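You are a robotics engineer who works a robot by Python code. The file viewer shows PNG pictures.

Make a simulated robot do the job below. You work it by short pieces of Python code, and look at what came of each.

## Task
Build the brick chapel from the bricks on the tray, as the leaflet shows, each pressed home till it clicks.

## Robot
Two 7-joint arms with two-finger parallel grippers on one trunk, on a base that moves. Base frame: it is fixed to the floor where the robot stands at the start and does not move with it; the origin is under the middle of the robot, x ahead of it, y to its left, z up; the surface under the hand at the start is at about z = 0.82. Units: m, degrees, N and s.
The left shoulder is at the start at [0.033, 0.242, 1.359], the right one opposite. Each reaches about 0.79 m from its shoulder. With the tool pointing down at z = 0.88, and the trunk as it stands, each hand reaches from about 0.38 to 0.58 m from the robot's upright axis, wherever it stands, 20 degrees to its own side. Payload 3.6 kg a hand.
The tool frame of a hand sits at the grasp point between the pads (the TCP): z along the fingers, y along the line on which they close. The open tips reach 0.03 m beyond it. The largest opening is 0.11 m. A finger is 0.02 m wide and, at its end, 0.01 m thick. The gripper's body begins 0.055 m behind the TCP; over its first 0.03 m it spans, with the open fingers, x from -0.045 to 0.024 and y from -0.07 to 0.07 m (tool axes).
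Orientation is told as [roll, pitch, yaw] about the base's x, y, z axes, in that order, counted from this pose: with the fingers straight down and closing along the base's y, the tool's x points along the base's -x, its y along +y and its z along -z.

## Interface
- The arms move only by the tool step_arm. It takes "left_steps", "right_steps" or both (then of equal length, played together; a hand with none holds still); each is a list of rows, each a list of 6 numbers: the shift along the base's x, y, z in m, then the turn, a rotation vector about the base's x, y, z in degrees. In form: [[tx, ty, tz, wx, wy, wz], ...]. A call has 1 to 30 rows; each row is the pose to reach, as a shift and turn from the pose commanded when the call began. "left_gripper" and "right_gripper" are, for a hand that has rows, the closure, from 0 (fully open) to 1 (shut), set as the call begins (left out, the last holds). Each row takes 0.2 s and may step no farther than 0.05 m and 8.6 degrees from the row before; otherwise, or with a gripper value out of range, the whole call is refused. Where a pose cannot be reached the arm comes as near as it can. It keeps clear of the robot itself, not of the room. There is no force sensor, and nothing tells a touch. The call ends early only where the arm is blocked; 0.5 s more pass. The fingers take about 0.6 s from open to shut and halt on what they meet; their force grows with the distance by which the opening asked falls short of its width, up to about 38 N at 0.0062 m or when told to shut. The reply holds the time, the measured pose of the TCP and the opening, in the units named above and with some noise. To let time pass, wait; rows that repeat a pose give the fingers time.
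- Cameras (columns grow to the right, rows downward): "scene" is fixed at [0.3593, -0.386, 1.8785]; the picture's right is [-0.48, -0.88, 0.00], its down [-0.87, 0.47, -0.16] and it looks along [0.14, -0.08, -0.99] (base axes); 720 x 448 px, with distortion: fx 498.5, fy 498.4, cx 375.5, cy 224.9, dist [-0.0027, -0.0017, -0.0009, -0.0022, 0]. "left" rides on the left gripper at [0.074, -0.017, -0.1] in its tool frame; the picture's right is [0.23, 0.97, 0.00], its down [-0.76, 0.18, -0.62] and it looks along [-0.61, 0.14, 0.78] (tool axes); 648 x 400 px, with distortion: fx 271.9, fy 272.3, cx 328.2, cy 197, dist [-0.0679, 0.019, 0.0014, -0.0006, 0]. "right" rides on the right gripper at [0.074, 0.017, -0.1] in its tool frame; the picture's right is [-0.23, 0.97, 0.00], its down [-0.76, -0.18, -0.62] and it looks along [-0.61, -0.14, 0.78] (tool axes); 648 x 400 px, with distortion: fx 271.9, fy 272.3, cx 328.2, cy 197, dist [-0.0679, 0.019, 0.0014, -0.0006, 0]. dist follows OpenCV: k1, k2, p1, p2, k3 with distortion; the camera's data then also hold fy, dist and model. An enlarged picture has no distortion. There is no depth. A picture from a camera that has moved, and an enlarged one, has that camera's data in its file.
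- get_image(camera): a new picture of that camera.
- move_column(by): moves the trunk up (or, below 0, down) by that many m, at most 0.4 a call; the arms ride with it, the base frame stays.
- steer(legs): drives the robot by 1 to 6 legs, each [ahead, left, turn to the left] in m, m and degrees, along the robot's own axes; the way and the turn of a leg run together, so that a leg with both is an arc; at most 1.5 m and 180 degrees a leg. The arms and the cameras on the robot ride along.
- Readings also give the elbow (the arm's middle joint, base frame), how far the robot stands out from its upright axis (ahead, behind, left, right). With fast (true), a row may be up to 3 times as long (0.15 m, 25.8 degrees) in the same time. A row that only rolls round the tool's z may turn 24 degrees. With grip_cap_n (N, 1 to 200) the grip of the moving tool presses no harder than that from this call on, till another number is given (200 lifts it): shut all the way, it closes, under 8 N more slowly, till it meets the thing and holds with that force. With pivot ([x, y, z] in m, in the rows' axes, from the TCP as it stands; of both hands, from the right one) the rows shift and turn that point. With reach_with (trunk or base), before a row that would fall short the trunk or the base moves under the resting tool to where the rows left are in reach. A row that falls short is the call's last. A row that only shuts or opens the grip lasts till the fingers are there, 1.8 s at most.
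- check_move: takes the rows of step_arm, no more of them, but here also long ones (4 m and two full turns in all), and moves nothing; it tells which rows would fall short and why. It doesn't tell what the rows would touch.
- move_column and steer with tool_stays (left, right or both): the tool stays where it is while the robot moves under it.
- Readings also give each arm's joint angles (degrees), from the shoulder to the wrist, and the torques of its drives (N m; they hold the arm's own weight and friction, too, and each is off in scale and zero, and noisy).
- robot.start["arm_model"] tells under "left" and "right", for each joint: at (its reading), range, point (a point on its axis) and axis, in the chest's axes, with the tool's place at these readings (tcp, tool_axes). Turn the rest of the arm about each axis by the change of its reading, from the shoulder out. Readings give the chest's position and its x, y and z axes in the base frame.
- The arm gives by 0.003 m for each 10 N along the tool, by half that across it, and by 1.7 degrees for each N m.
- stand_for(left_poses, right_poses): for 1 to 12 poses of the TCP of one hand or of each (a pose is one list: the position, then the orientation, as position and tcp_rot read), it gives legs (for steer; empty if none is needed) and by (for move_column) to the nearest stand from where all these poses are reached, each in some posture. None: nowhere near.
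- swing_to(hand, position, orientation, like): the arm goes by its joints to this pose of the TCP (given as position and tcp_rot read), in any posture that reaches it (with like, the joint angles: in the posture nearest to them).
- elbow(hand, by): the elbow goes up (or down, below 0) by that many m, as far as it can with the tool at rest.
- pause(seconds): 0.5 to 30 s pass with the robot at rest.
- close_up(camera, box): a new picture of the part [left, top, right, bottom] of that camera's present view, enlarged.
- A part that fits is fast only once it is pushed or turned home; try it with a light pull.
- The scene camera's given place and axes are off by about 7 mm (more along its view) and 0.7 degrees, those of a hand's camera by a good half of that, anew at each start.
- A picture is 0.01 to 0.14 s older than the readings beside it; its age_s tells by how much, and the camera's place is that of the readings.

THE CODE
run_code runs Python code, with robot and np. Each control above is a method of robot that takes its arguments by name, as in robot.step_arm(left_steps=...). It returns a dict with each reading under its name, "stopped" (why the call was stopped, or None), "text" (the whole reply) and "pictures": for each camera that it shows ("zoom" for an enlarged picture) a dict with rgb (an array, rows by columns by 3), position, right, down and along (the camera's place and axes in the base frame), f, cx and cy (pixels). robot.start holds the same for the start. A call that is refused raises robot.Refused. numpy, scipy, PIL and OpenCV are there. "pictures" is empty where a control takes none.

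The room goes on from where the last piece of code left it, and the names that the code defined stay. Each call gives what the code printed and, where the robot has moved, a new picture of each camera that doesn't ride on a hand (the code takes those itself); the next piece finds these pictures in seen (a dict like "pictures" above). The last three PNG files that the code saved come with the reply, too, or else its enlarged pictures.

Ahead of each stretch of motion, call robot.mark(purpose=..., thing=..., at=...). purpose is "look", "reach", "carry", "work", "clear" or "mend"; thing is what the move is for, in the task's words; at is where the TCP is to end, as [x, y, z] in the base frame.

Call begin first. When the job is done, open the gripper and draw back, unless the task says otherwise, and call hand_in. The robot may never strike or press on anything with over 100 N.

Request:
begin()

```text
The code runs in /workdir/runs/start0.
t: 0.0
left_position: [0.3477, -0.0196, 1.1001]
left_tcp_rot: [0.0, 0.0, 0.0]
left_opening: 0.11
left_joint angles: [68.6, 9.4, -78.5, 104.4, 114.6, -128.1, 136.1]
left_joint torques: [12.45, -1.71, 6.84, 2.55, 0.19, 0.08, 0.0]
left_elbow: [0.3231, 0.2635, 1.2419]
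right_position: [0.338, -0.3987, 1.0874]
right_tcp_rot: [0.0, -0.1, -0.1]
right_opening: 0.11
right_joint angles: [8.7, 48.0, 3.7, 119.8, 161.5, 163.9, 127.9]
right_joint torques: [10.24, 9.29, 6.19, 3.64, -0.04, 0.1, 0.05]
right_elbow: [0.0857, -0.4775, 1.1576]
trunk travel left (down, up): [-0.473, 0.29]
robot x, y, heading: [-0.0011, -0.0001, 0.1]
stands out: [0.409, 0.27, 0.322, 0.551]
chest position: [0.0139, -0.0001, 1.3598]
chest axes: [[0.9993, 0.0, -0.0374], [0.0, 1.0, 0.0002], [0.0374, -0.0002, 0.9993]]
at 0 s; pictures: scene
```

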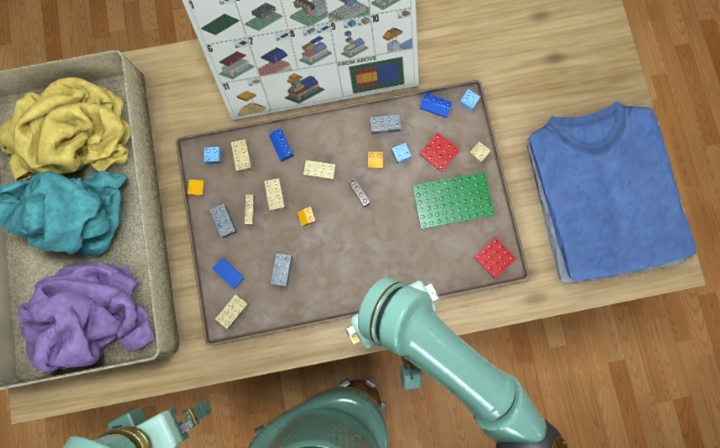

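```python
from PIL import Image
import numpy as np
def save(p,name):
    Image.fromarray(p['rgb']).save(name)
r=robot.close_up(camera='scene',box=[180,0,430,125]); z=r['pictures']['zoom']; print(z['rgb'].shape, {k:v for k,v in z.items() if k!='rgb'}); save(z,'a.png')
r=robot.get_image(camera='left'); save(r['pictures']['left'],'l.png'); print({k:v for k,v in r['pictures']['left'].items() if k!='rgb'})
r=robot.get_image(camera='right'); save(r['pictures']['right'],'r.png'); print({k:v for k,v in r['pictures']['right'].items() if k!='rgb'})
print(robot.start.keys())
print(robot.start['arm_model'])
```

```text
(450, 720, 3) {'position': array([ 0.3593, -0.386 ,  1.8785]), 'right': array([-0.4809, -0.8768,  0.    ]), 'down': array([-0.8657,  0.4749, -0.1582]), 'along': array([ 0.1387, -0.0761, -0.9874]), 'f': 1436.9, 'cx': 562.0, 'cy': 675.9, 'age_s': 0.033}
{'position': array([ 0.275 , -0.0376,  1.2001]), 'right': array([-2.278e-01,  9.737e-01,  2.000e-04]), 'down': array([0.7625, 0.1783, 0.622 ]), 'along': array([ 0.6057,  0.1419, -0.7829]), 'f': 271.9, 'cx': 328.2, 'cy': 197.0, 'fy': 272.3, 'dist': array([-0.0679,  0.019 ,  0.0014, -0.0006,  0.    ]), 'model': 'radial', 'age_s': 0.044}
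{'position': array([ 0.2635, -0.3808,  1.1878]), 'right': array([0.2265, 0.974 , 0.0021]), 'down': array([ 0.7621, -0.1786,  0.6224]), 'along': array([ 0.6066, -0.1395, -0.7827]), 'f': 271.9, 'cx': 328.2, 'cy': 197.0, 'fy': 272.3, 'dist': array([-0.0679,  0.019 ,  0.0014, -0.0006,  0.    ]), 'model': 'radial', 'age_s': 0.032}
dict_keys(['stopped', 'text', 't', 'left_position', 'left_tcp_rot', 'left_opening', 'left_joint angles', 'left_joint torques', 'left_elbow', 'right_position', 'right_tcp_rot', 'right_opening', 'right_joint angles', 'right_joint torques', 'right_elbow', 'trunk travel left (down, up)', 'robot x, y, heading', 'stands out', 'chest position', 'chest axes', 'pictures', 'arm_model'])
{'left': {'at': [68.58, 9.4, -78.53, 104.41, 114.65, -128.11, 136.15], 'range': [[-66.0, 170.0], [-23.0, 147.0], [-147.0, 147.0], [2.0, 144.0], [-164.0, 164.0], [-164.0, 164.0], [-172.0, 172.0]], 'point': [[0.0195, 0.1739, 0.0002], [0.0195, 0.242, 0.0002], [0.1055, 0.2572, -0.0335], [0.3126, 0.2647, -0.1084], [0.3388, 0.1723, -0.0981], [0.3361, -0.0191, -0.0565], [0.3382, -0.0191, -0.1114]], 'axis': [[0.0, -1.0, 0.0002], [0.3649, 0.0002, 0.931], [-0.9185, -0.1633, 0.36], [-0.3274, -0.1964, -0.9243], [0.0139, 0.9771, -0.2125], [-0.6184, 0.6245, 0.4771], [-0.0376, 0.0003, 0.9993]], 'slides': [False, False, False, False, False, False, False], 'tcp': [0.3432, -0.0191, -0.2463], 'tool_axes': [[-0.9993, -0.0002, -0.0376], [-0.0002, 1.0, -0.0003], [0.0376, -0.0003, -0.9993]]}, 'right': {'at': [8.68, 47.96, 3.65, 119.78, 161.55, 163.87, 127.9], 'range': [[-66.0, 170.0], [-23.0, 147.0], [-147.0, 147.0], [2.0, 144.0], [-164.0, 164.0], [-164.0, 164.0], [-172.0, 172.0]], 'point': [[0.0195, -0.1734, 0.0003], [0.0195, -0.2415, 0.0003], [0.029, -0.311, -0.0617], [0.0797, -0.4745, -0.2004], [0.1701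, -0.4633, -0.1682], [0.3267, -0.3983, -0.0702], [0.3288, -0.3983, -0.1252]], 'axis': [[0.0, -1.0, 0.0002], [-0.9885, 0.0, -0.1513], [0.1013, -0.7428, -0.6618], [-0.1752, -0.6681, 0.7231], [0.7996, 0.3319, 0.5004], [0.7013, 0.5323, -0.4742], [0.0373, 0.0003, -0.9993]], 'slides': [False, False, False, False, False, False, False], 'tcp': [0.3338, -0.3982, -0.2601], 'tool_axes': [[-0.9993, -0.0004, -0.0373], [-0.0004, 1.0, 0.0002], [0.0373, 0.0003, -0.9993]]}}
at 0 s; pictures: a.png, l.png, r.png
```

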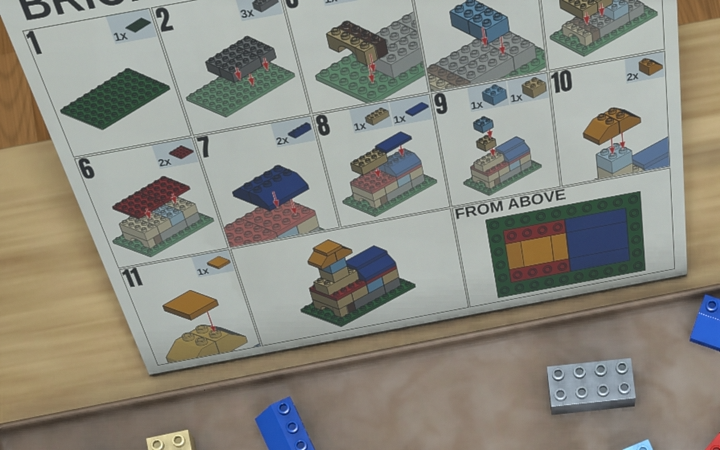

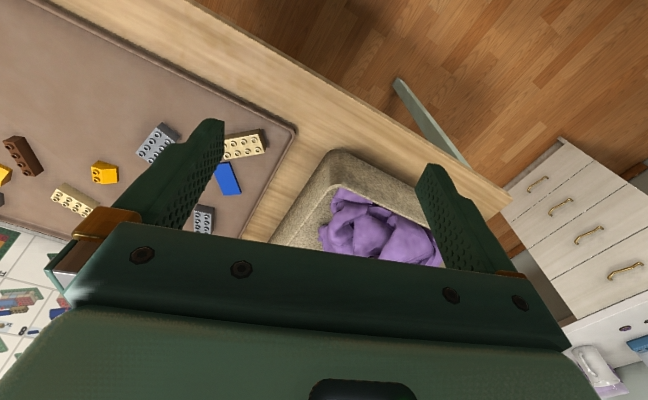

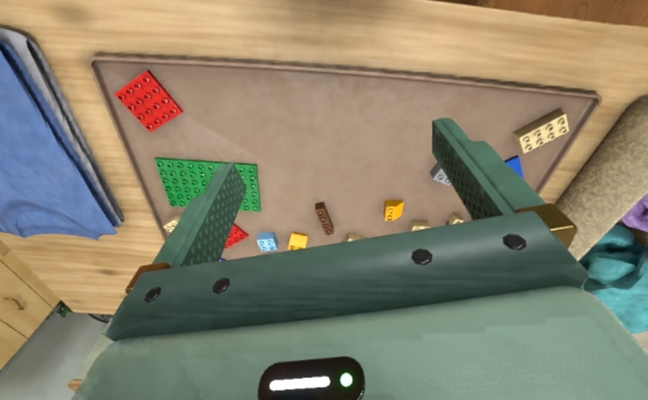

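```python
def zoom(box,name,cam='scene',scale=1):
    r=robot.close_up(camera=cam,box=box); z=r['pictures']['zoom']
    im=Image.fromarray(z['rgb'])
    if scale!=1: im=im.resize((int(im.width*scale),int(im.height*scale)),Image.LANCZOS)
    im.save(name); return z
zoom([185,0,295,60],'a.png',scale=1.8)
zoom([275,0,355,45],'b.png',scale=1.8)
zoom([340,0,420,45],'c.png',scale=1.8)
```

```text
at 0 s; pictures: a.png, b.png, c.png
```

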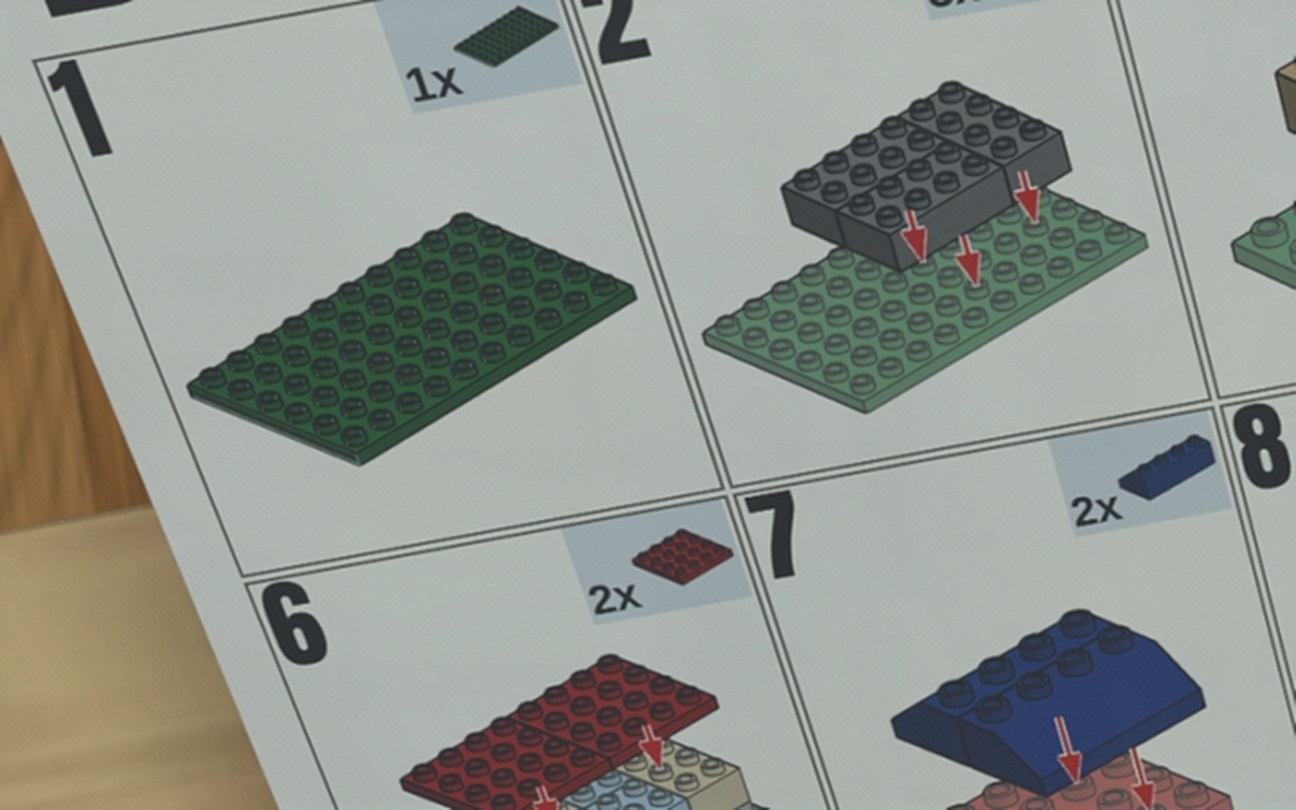

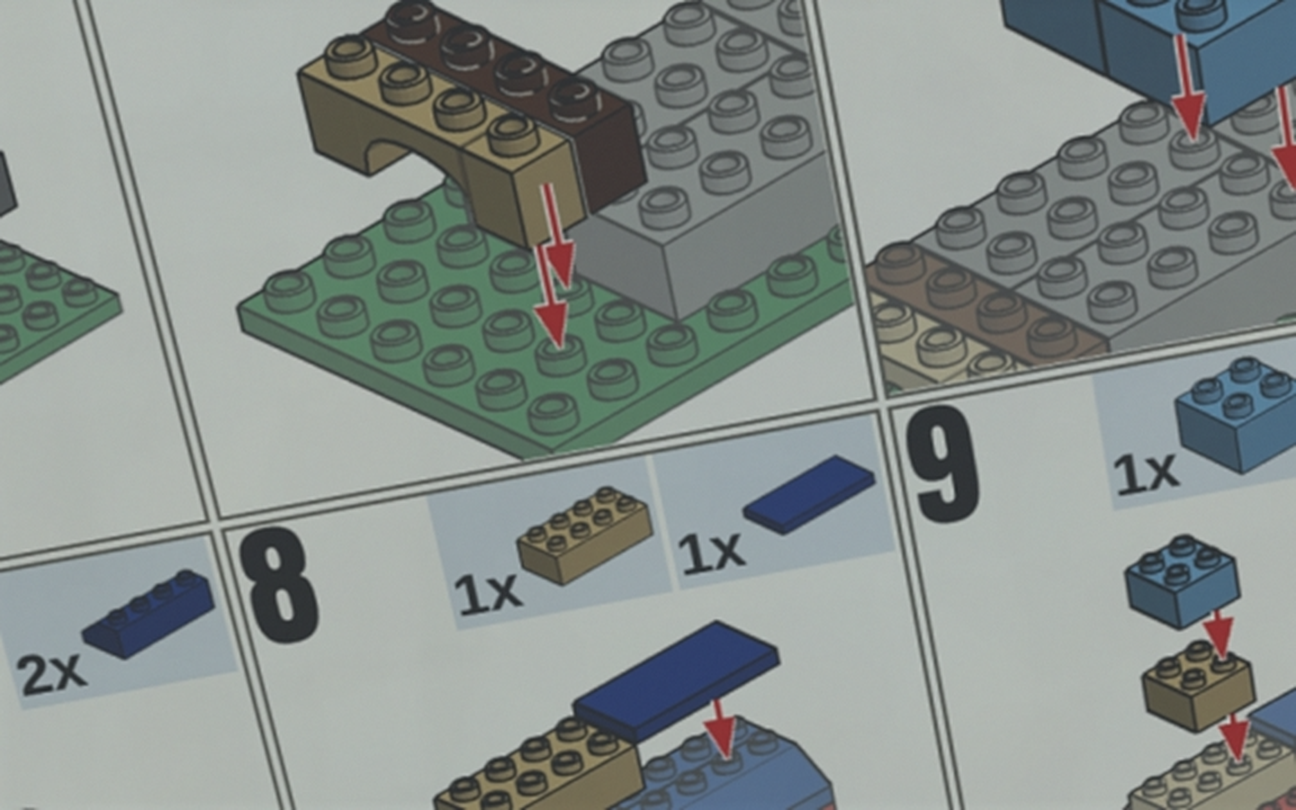

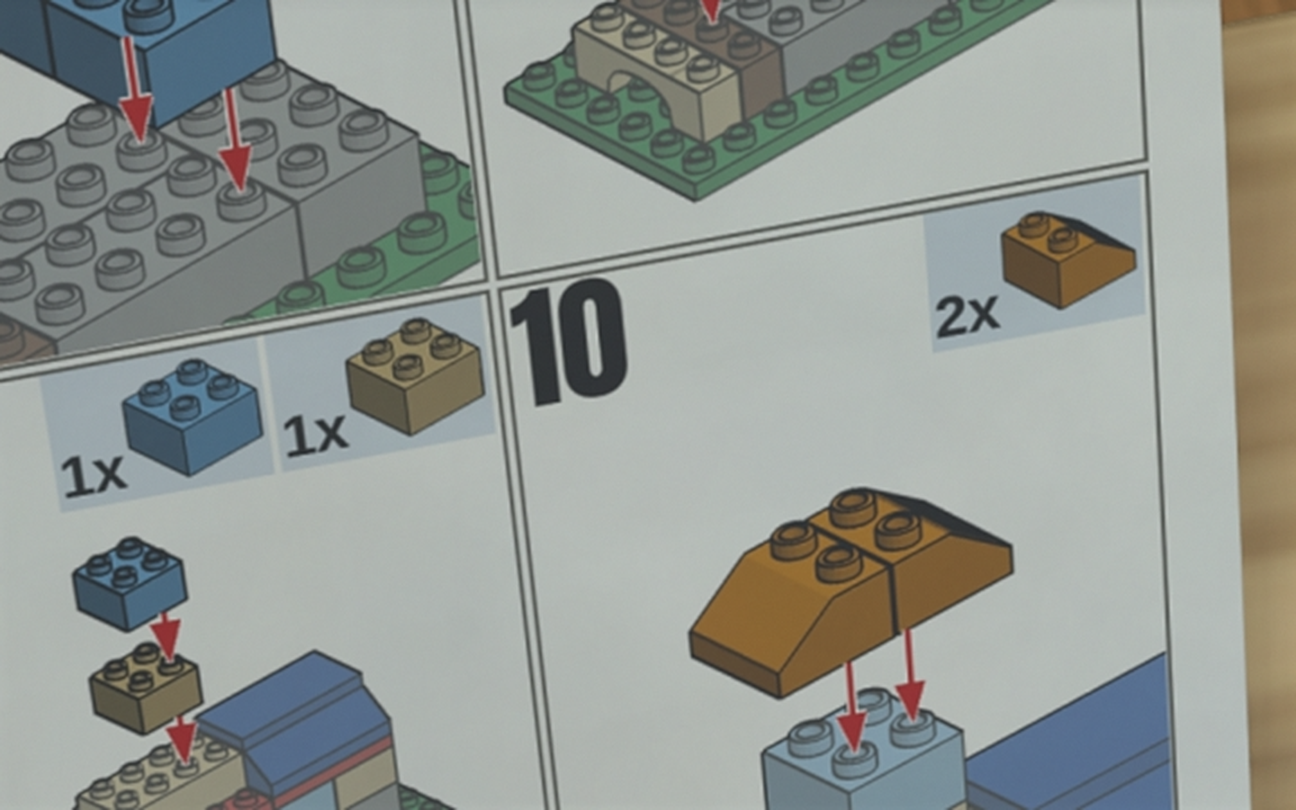

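```python
zoom([200,40,300,102],'a.png',scale=1.8)
zoom([270,20,370,82],'b.png',scale=1.8)
zoom([320,45,420,107],'c.png',scale=1.8)
```

```text
at 0 s; pictures: a.png, b.png, c.png
```

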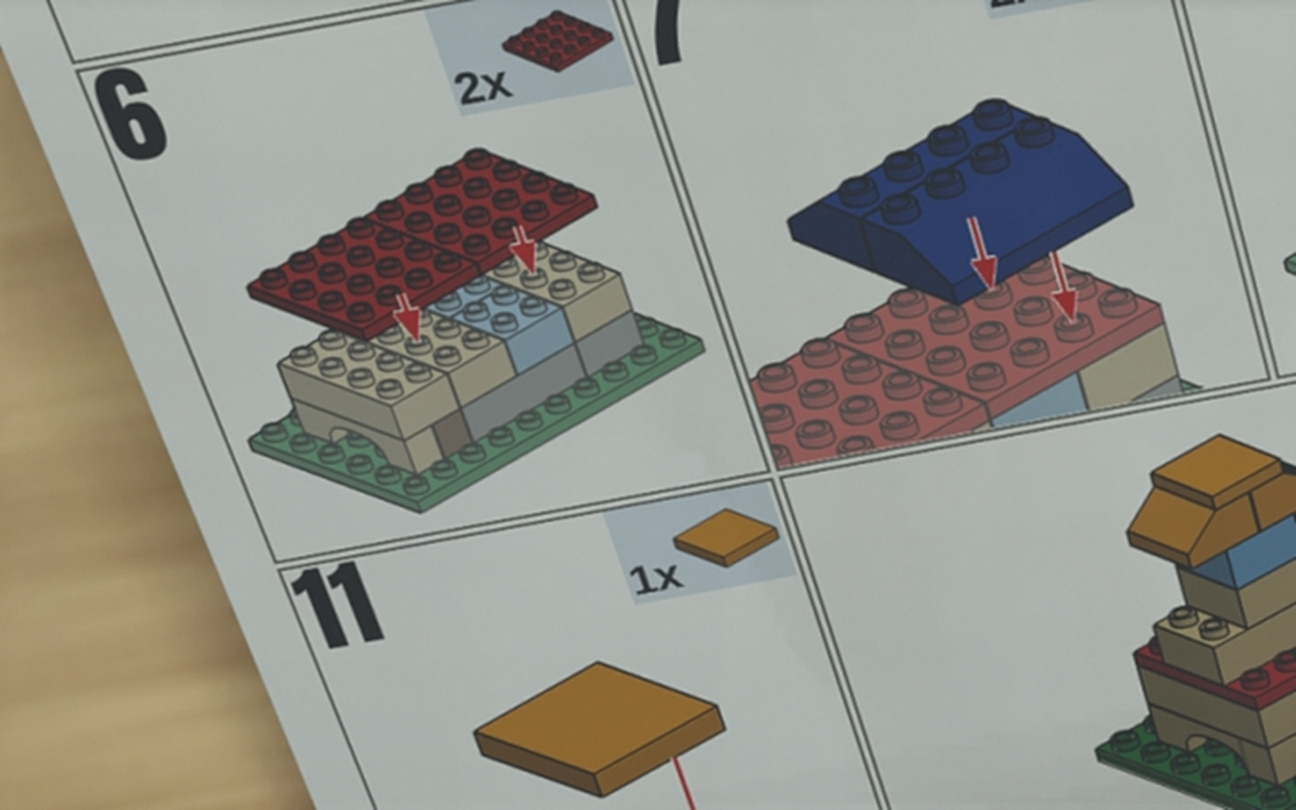

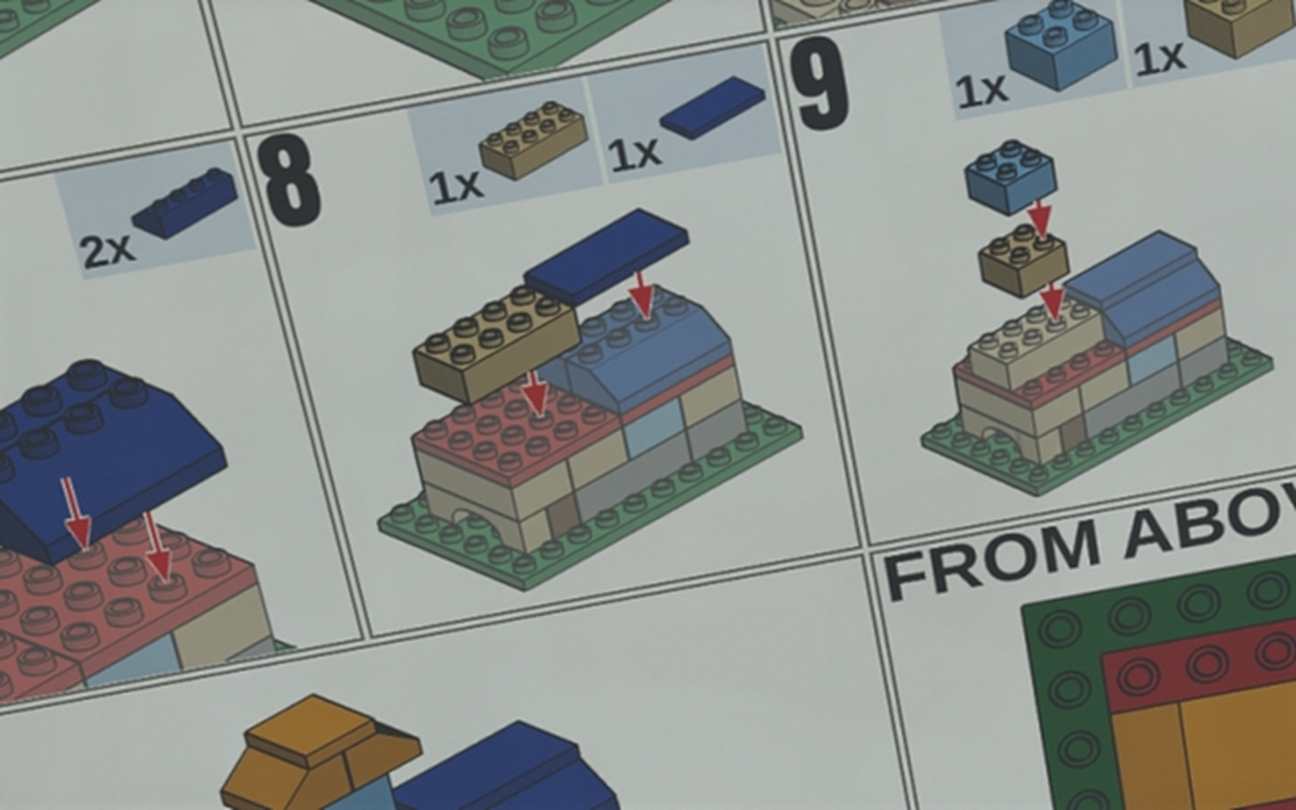

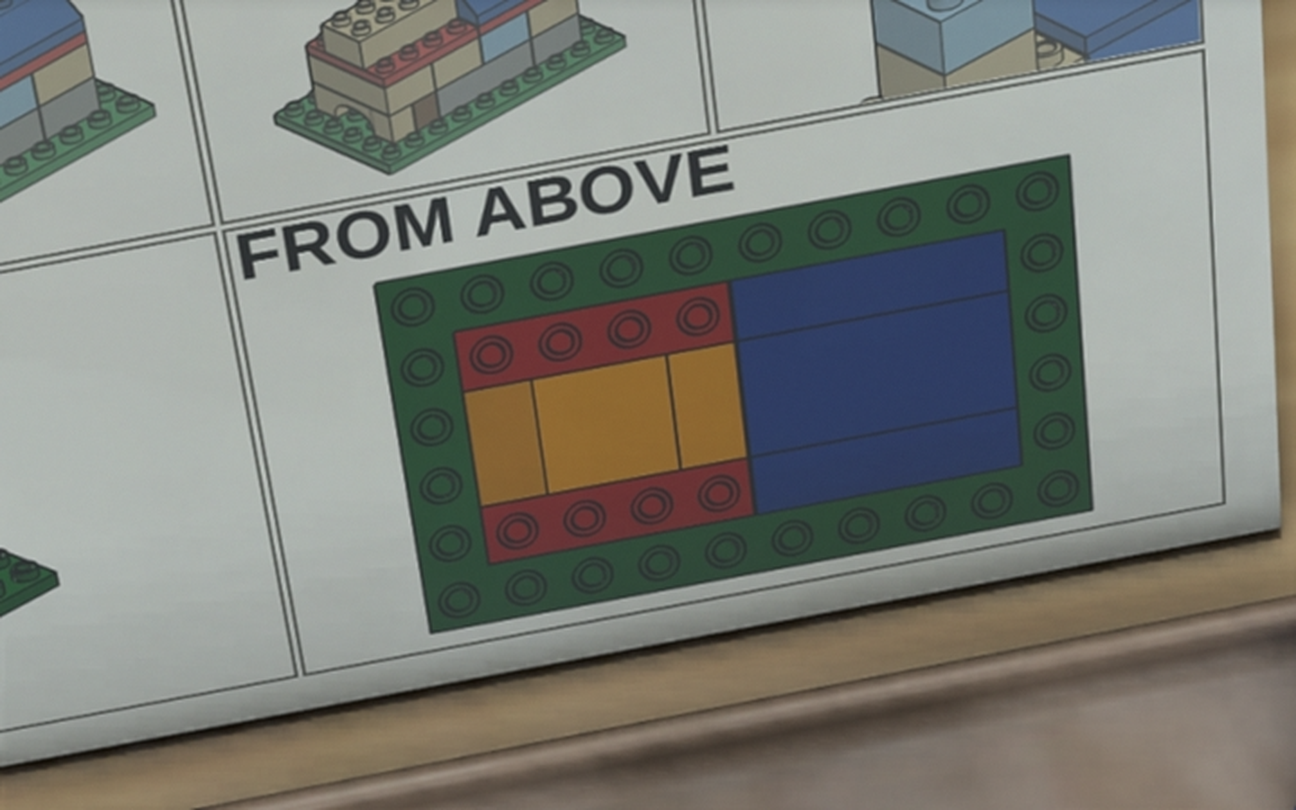

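```python
zoom([270,65,340,109],'a.png',scale=1.8)
zoom([220,80,290,124],'b.png',scale=1.8)
zoom([215,40,275,80],'c.png',scale=1.8)
```

```text
at 0 s; pictures: a.png, b.png, c.png
```

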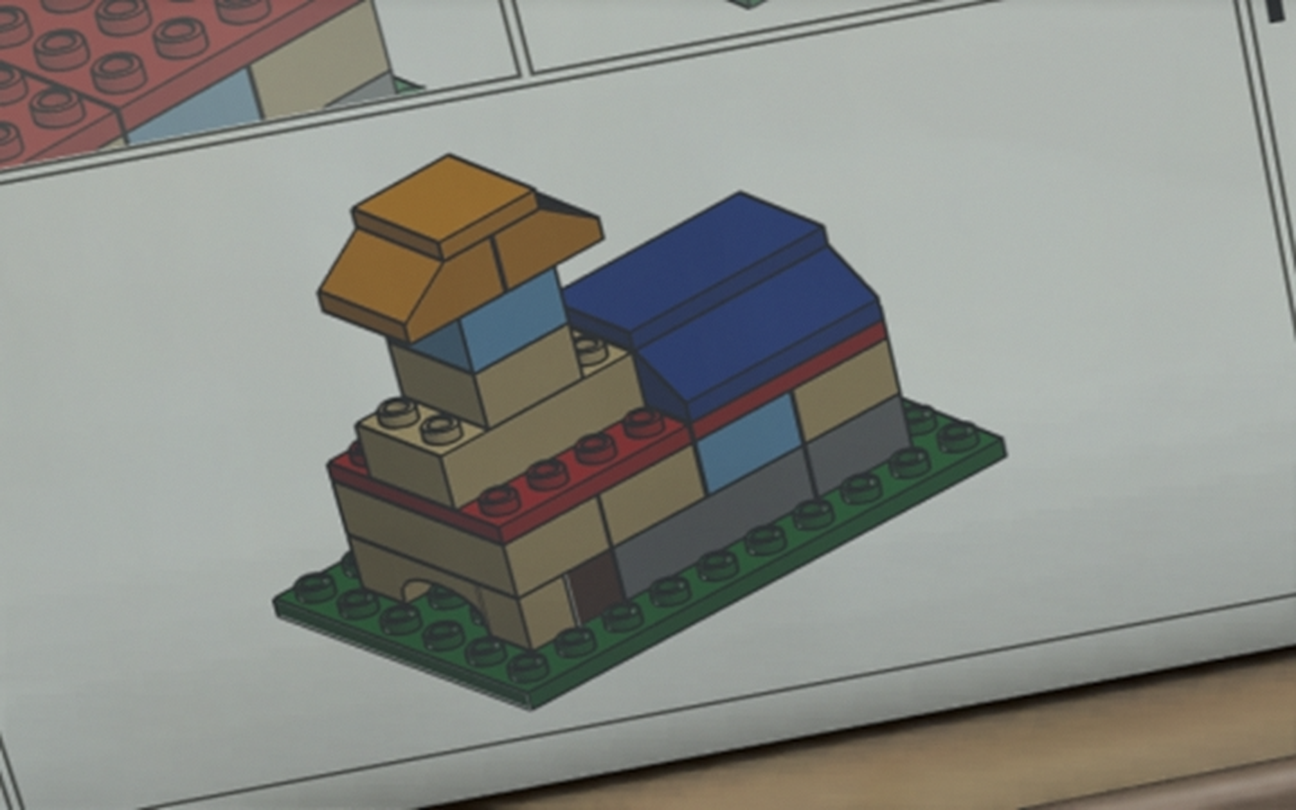

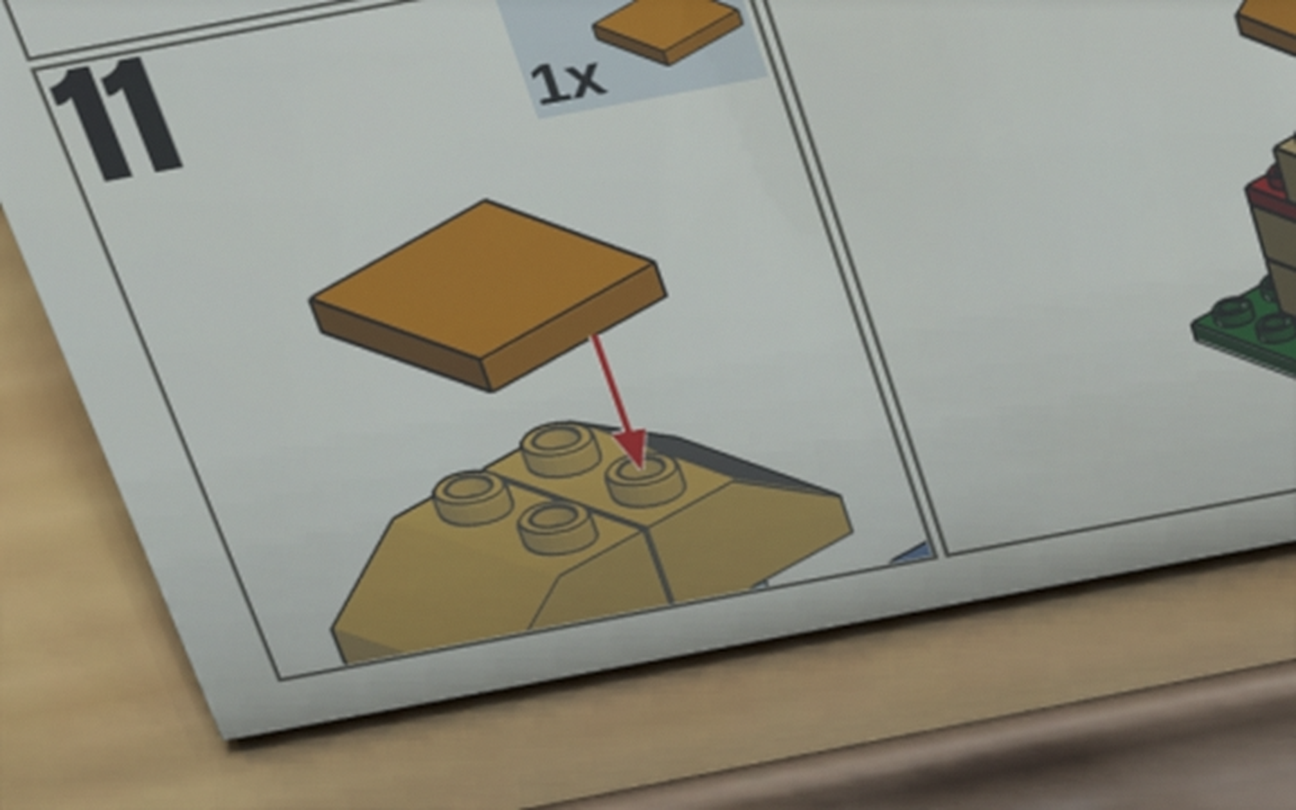

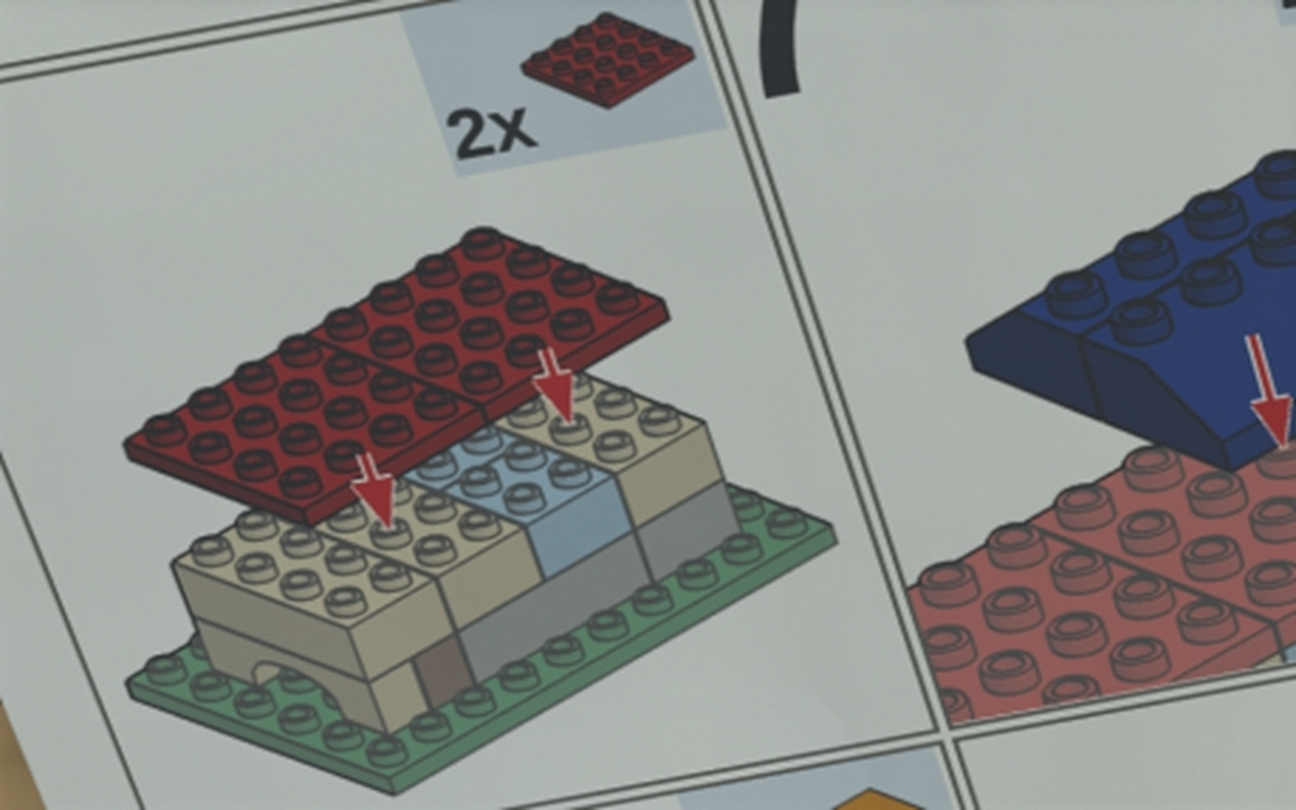

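```python
zoom([175,115,345,235],'a.png',scale=1.8)
zoom([175,230,345,350],'b.png',scale=1.8)
zoom([340,75,540,290],'c.png',scale=1.8)
```

```text
at 0 s; pictures: a.png, b.png, c.png
```

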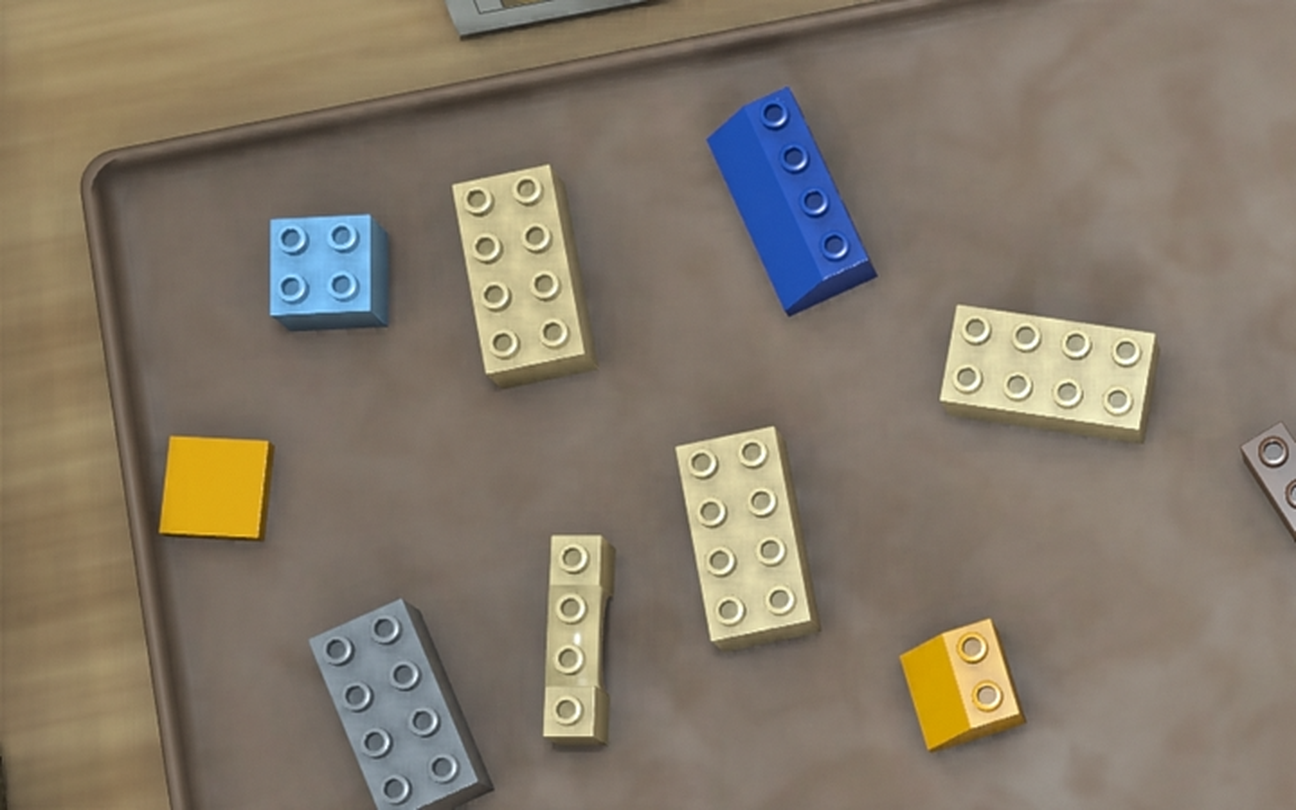

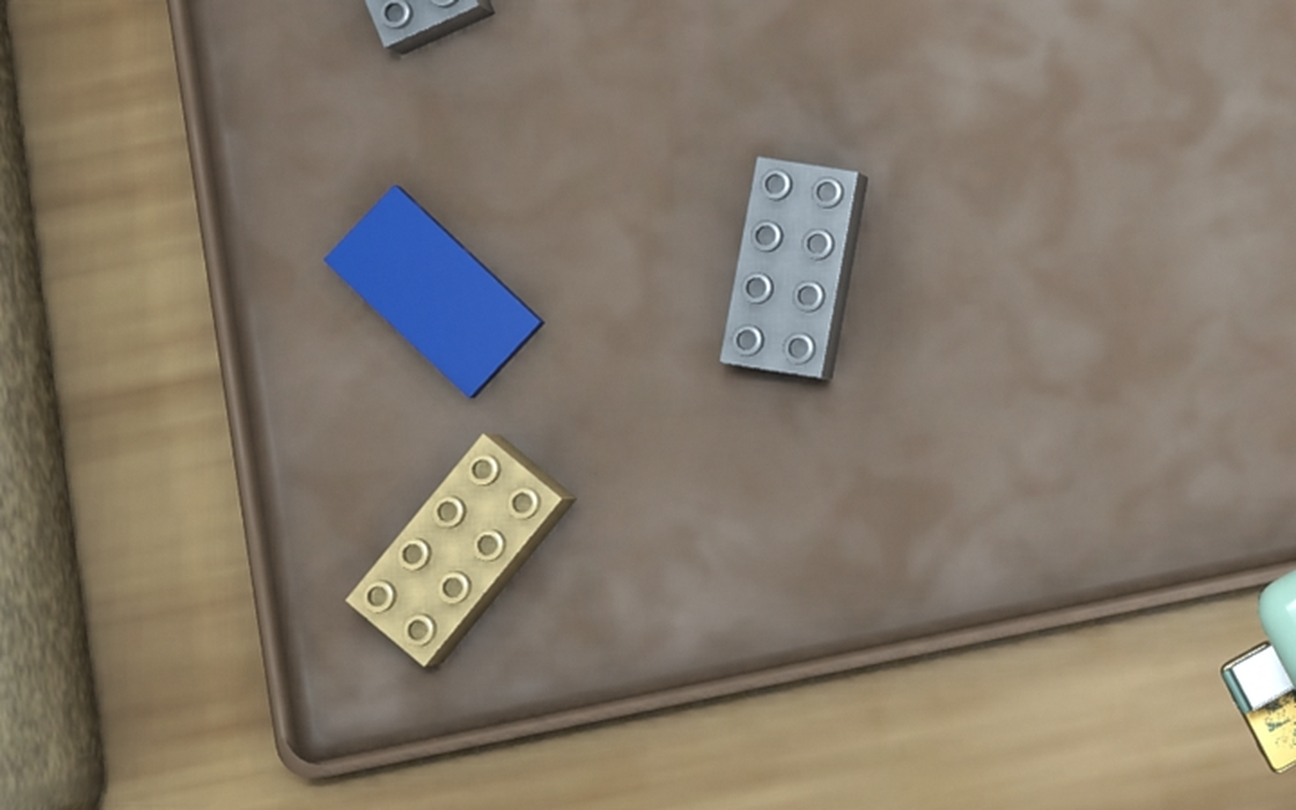

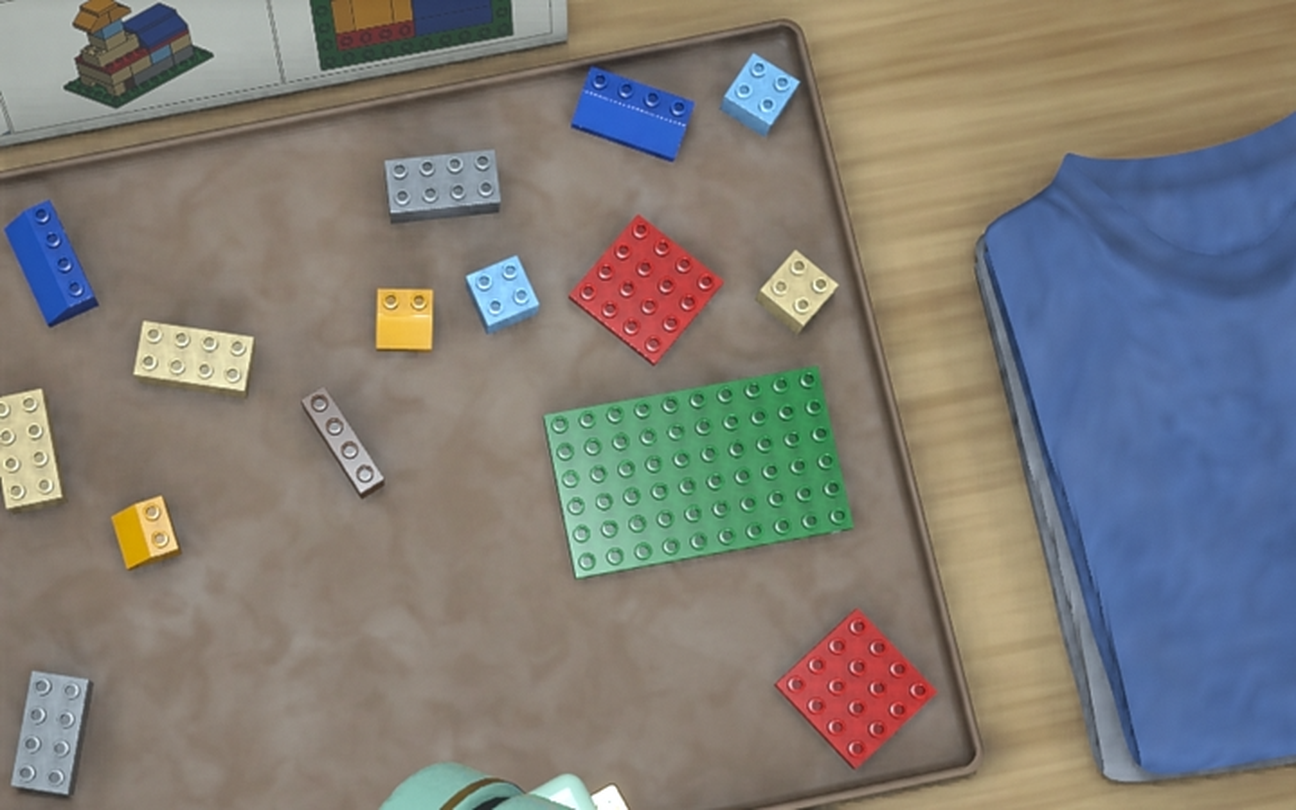

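```python
import cv2, scipy, json, pickle, time
from scipy.spatial.transform import Rotation as Rot
from scipy.optimize import least_squares
np.set_printoptions(precision=4,suppress=True,linewidth=160)
S0=robot.get_image(camera='scene')['pictures']['scene']
print({k:v for k,v in S0.items() if k!='rgb'})
def camR(p):
    M=np.array([p['right'],p['down'],p['along']]).T
    U,_,Vt=np.linalg.svd(M); return U@Vt
def unproj(p,uv,z):
    d=camR(p)@np.array([(uv[0]-p['cx'])/p['f'],(uv[1]-p['cy'])/p['f'],1]); o=np.array(p['position'])
    return o+d*(z-o[2])/d[2]
px=dict(base=(454,200),grayN=(385,123),grayL=(221,220),grayF=(282,269),tanA=(240,155),tanB=(274,193),tanC=(319,169),tanD=(231,311),arch=(249,209),brown=(359,192),lbL=(211,154),lbM=(401,152),lbR=(470,98),tan22=(480,151),redA=(439,151),redB=(495,257),slL=(280,144),slR=(436,103),btile=(228,273),osL=(306,215),osR=(375,159),otile=(195,187))
for k,v in px.items(): print(k,unproj(S0,v,0.84))
for k,v in dict(trayTL=(178,140),trayTR=(479,81),trayBL=(207,343),trayBR=(526,279),tabL=(10,421),tabR=(705,286),leafL=(232,120),leafR=(419,87)).items(): print(k,unproj(S0,v,0.825))
zoom([395,162,515,237],'a.png',scale=1.8)
zoom([195,125,315,200],'b.png',scale=1.8)
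r=robot.close_up(camera='right',box=[270,180,420,270]); z=r['pictures']['zoom']; print({k:v for k,v in z.items() if k!='rgb'}, z['rgb'].shape); Image.fromarray(z['rgb']).resize((1296,800),Image.LANCZOS).save('c.png')
```

```text
{'position': array([ 0.3593, -0.386 ,  1.8785]), 'right': array([-0.4809, -0.8768,  0.    ]), 'down': array([-0.8657,  0.4749, -0.1582]), 'along': array([ 0.1387, -0.0761, -0.9874]), 'f': 498.5, 'cx': 375.5, 'cy': 224.9, 'fy': 498.4, 'dist': array([-0.0027, -0.0017, -0.0009, -0.0022,  0.    ]), 'model': 'radial', 'age_s': 0.033}
base [ 0.4719 -0.6382  0.84  ]
grayN [ 0.6926 -0.5925  0.84  ]
grayL [ 0.6714 -0.1848  0.84  ]
grayF [ 0.5173 -0.2508  0.84  ]
tanA [ 0.7798 -0.2831  0.84  ]
tanB [ 0.6696 -0.3094  0.84  ]
tanC [ 0.6702 -0.4181  0.84  ]
tanD [ 0.4909 -0.1198  0.84  ]
arch [ 0.6641 -0.2472  0.84  ]
brown [ 0.5844 -0.4693  0.84  ]
lbL [ 0.8119 -0.2292  0.84  ]
lbM [ 0.6185 -0.591   0.84  ]
lbR [ 0.6531 -0.7842  0.84  ]
tan22 [ 0.5384 -0.7418  0.84  ]
redA [ 0.581  -0.6641  0.84  ]
redB [ 0.3256 -0.6522  0.84  ]
slL [ 0.7603 -0.37    0.84  ]
slR [ 0.679  -0.7129  0.84  ]
btile [ 0.5638 -0.1487  0.84  ]
osL [ 0.5945 -0.3473  0.84  ]
osR [ 0.6318 -0.5343  0.84  ]
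otile [ 0.7625 -0.1674  0.84  ]
trayTL [ 0.8822 -0.1772  0.825 ]
trayTR [ 0.6823 -0.8281  0.825 ]
trayBL [ 0.4581 -0.0439  0.825 ]
trayBR [ 0.254  -0.6893  0.825 ]
tabL [0.5106 0.3703 0.825 ]
tabR [ 0.0608 -1.0111  0.825 ]
leafL [ 0.8665 -0.3017  0.825 ]
leafR [ 0.7347 -0.703   0.825 ]
{'position': array([ 0.2635, -0.3808,  1.1878]), 'right': array([0.2265, 0.974 , 0.0021]), 'down': array([ 0.7621, -0.1786,  0.6224]), 'along': array([ 0.6066, -0.1395, -0.7827]), 'f': 1163.4, 'cx': 250.4, 'cy': 77.9, 'age_s': 0.032} (398, 648, 3)
at 0 s; pictures: a.png, b.png, c.png
```

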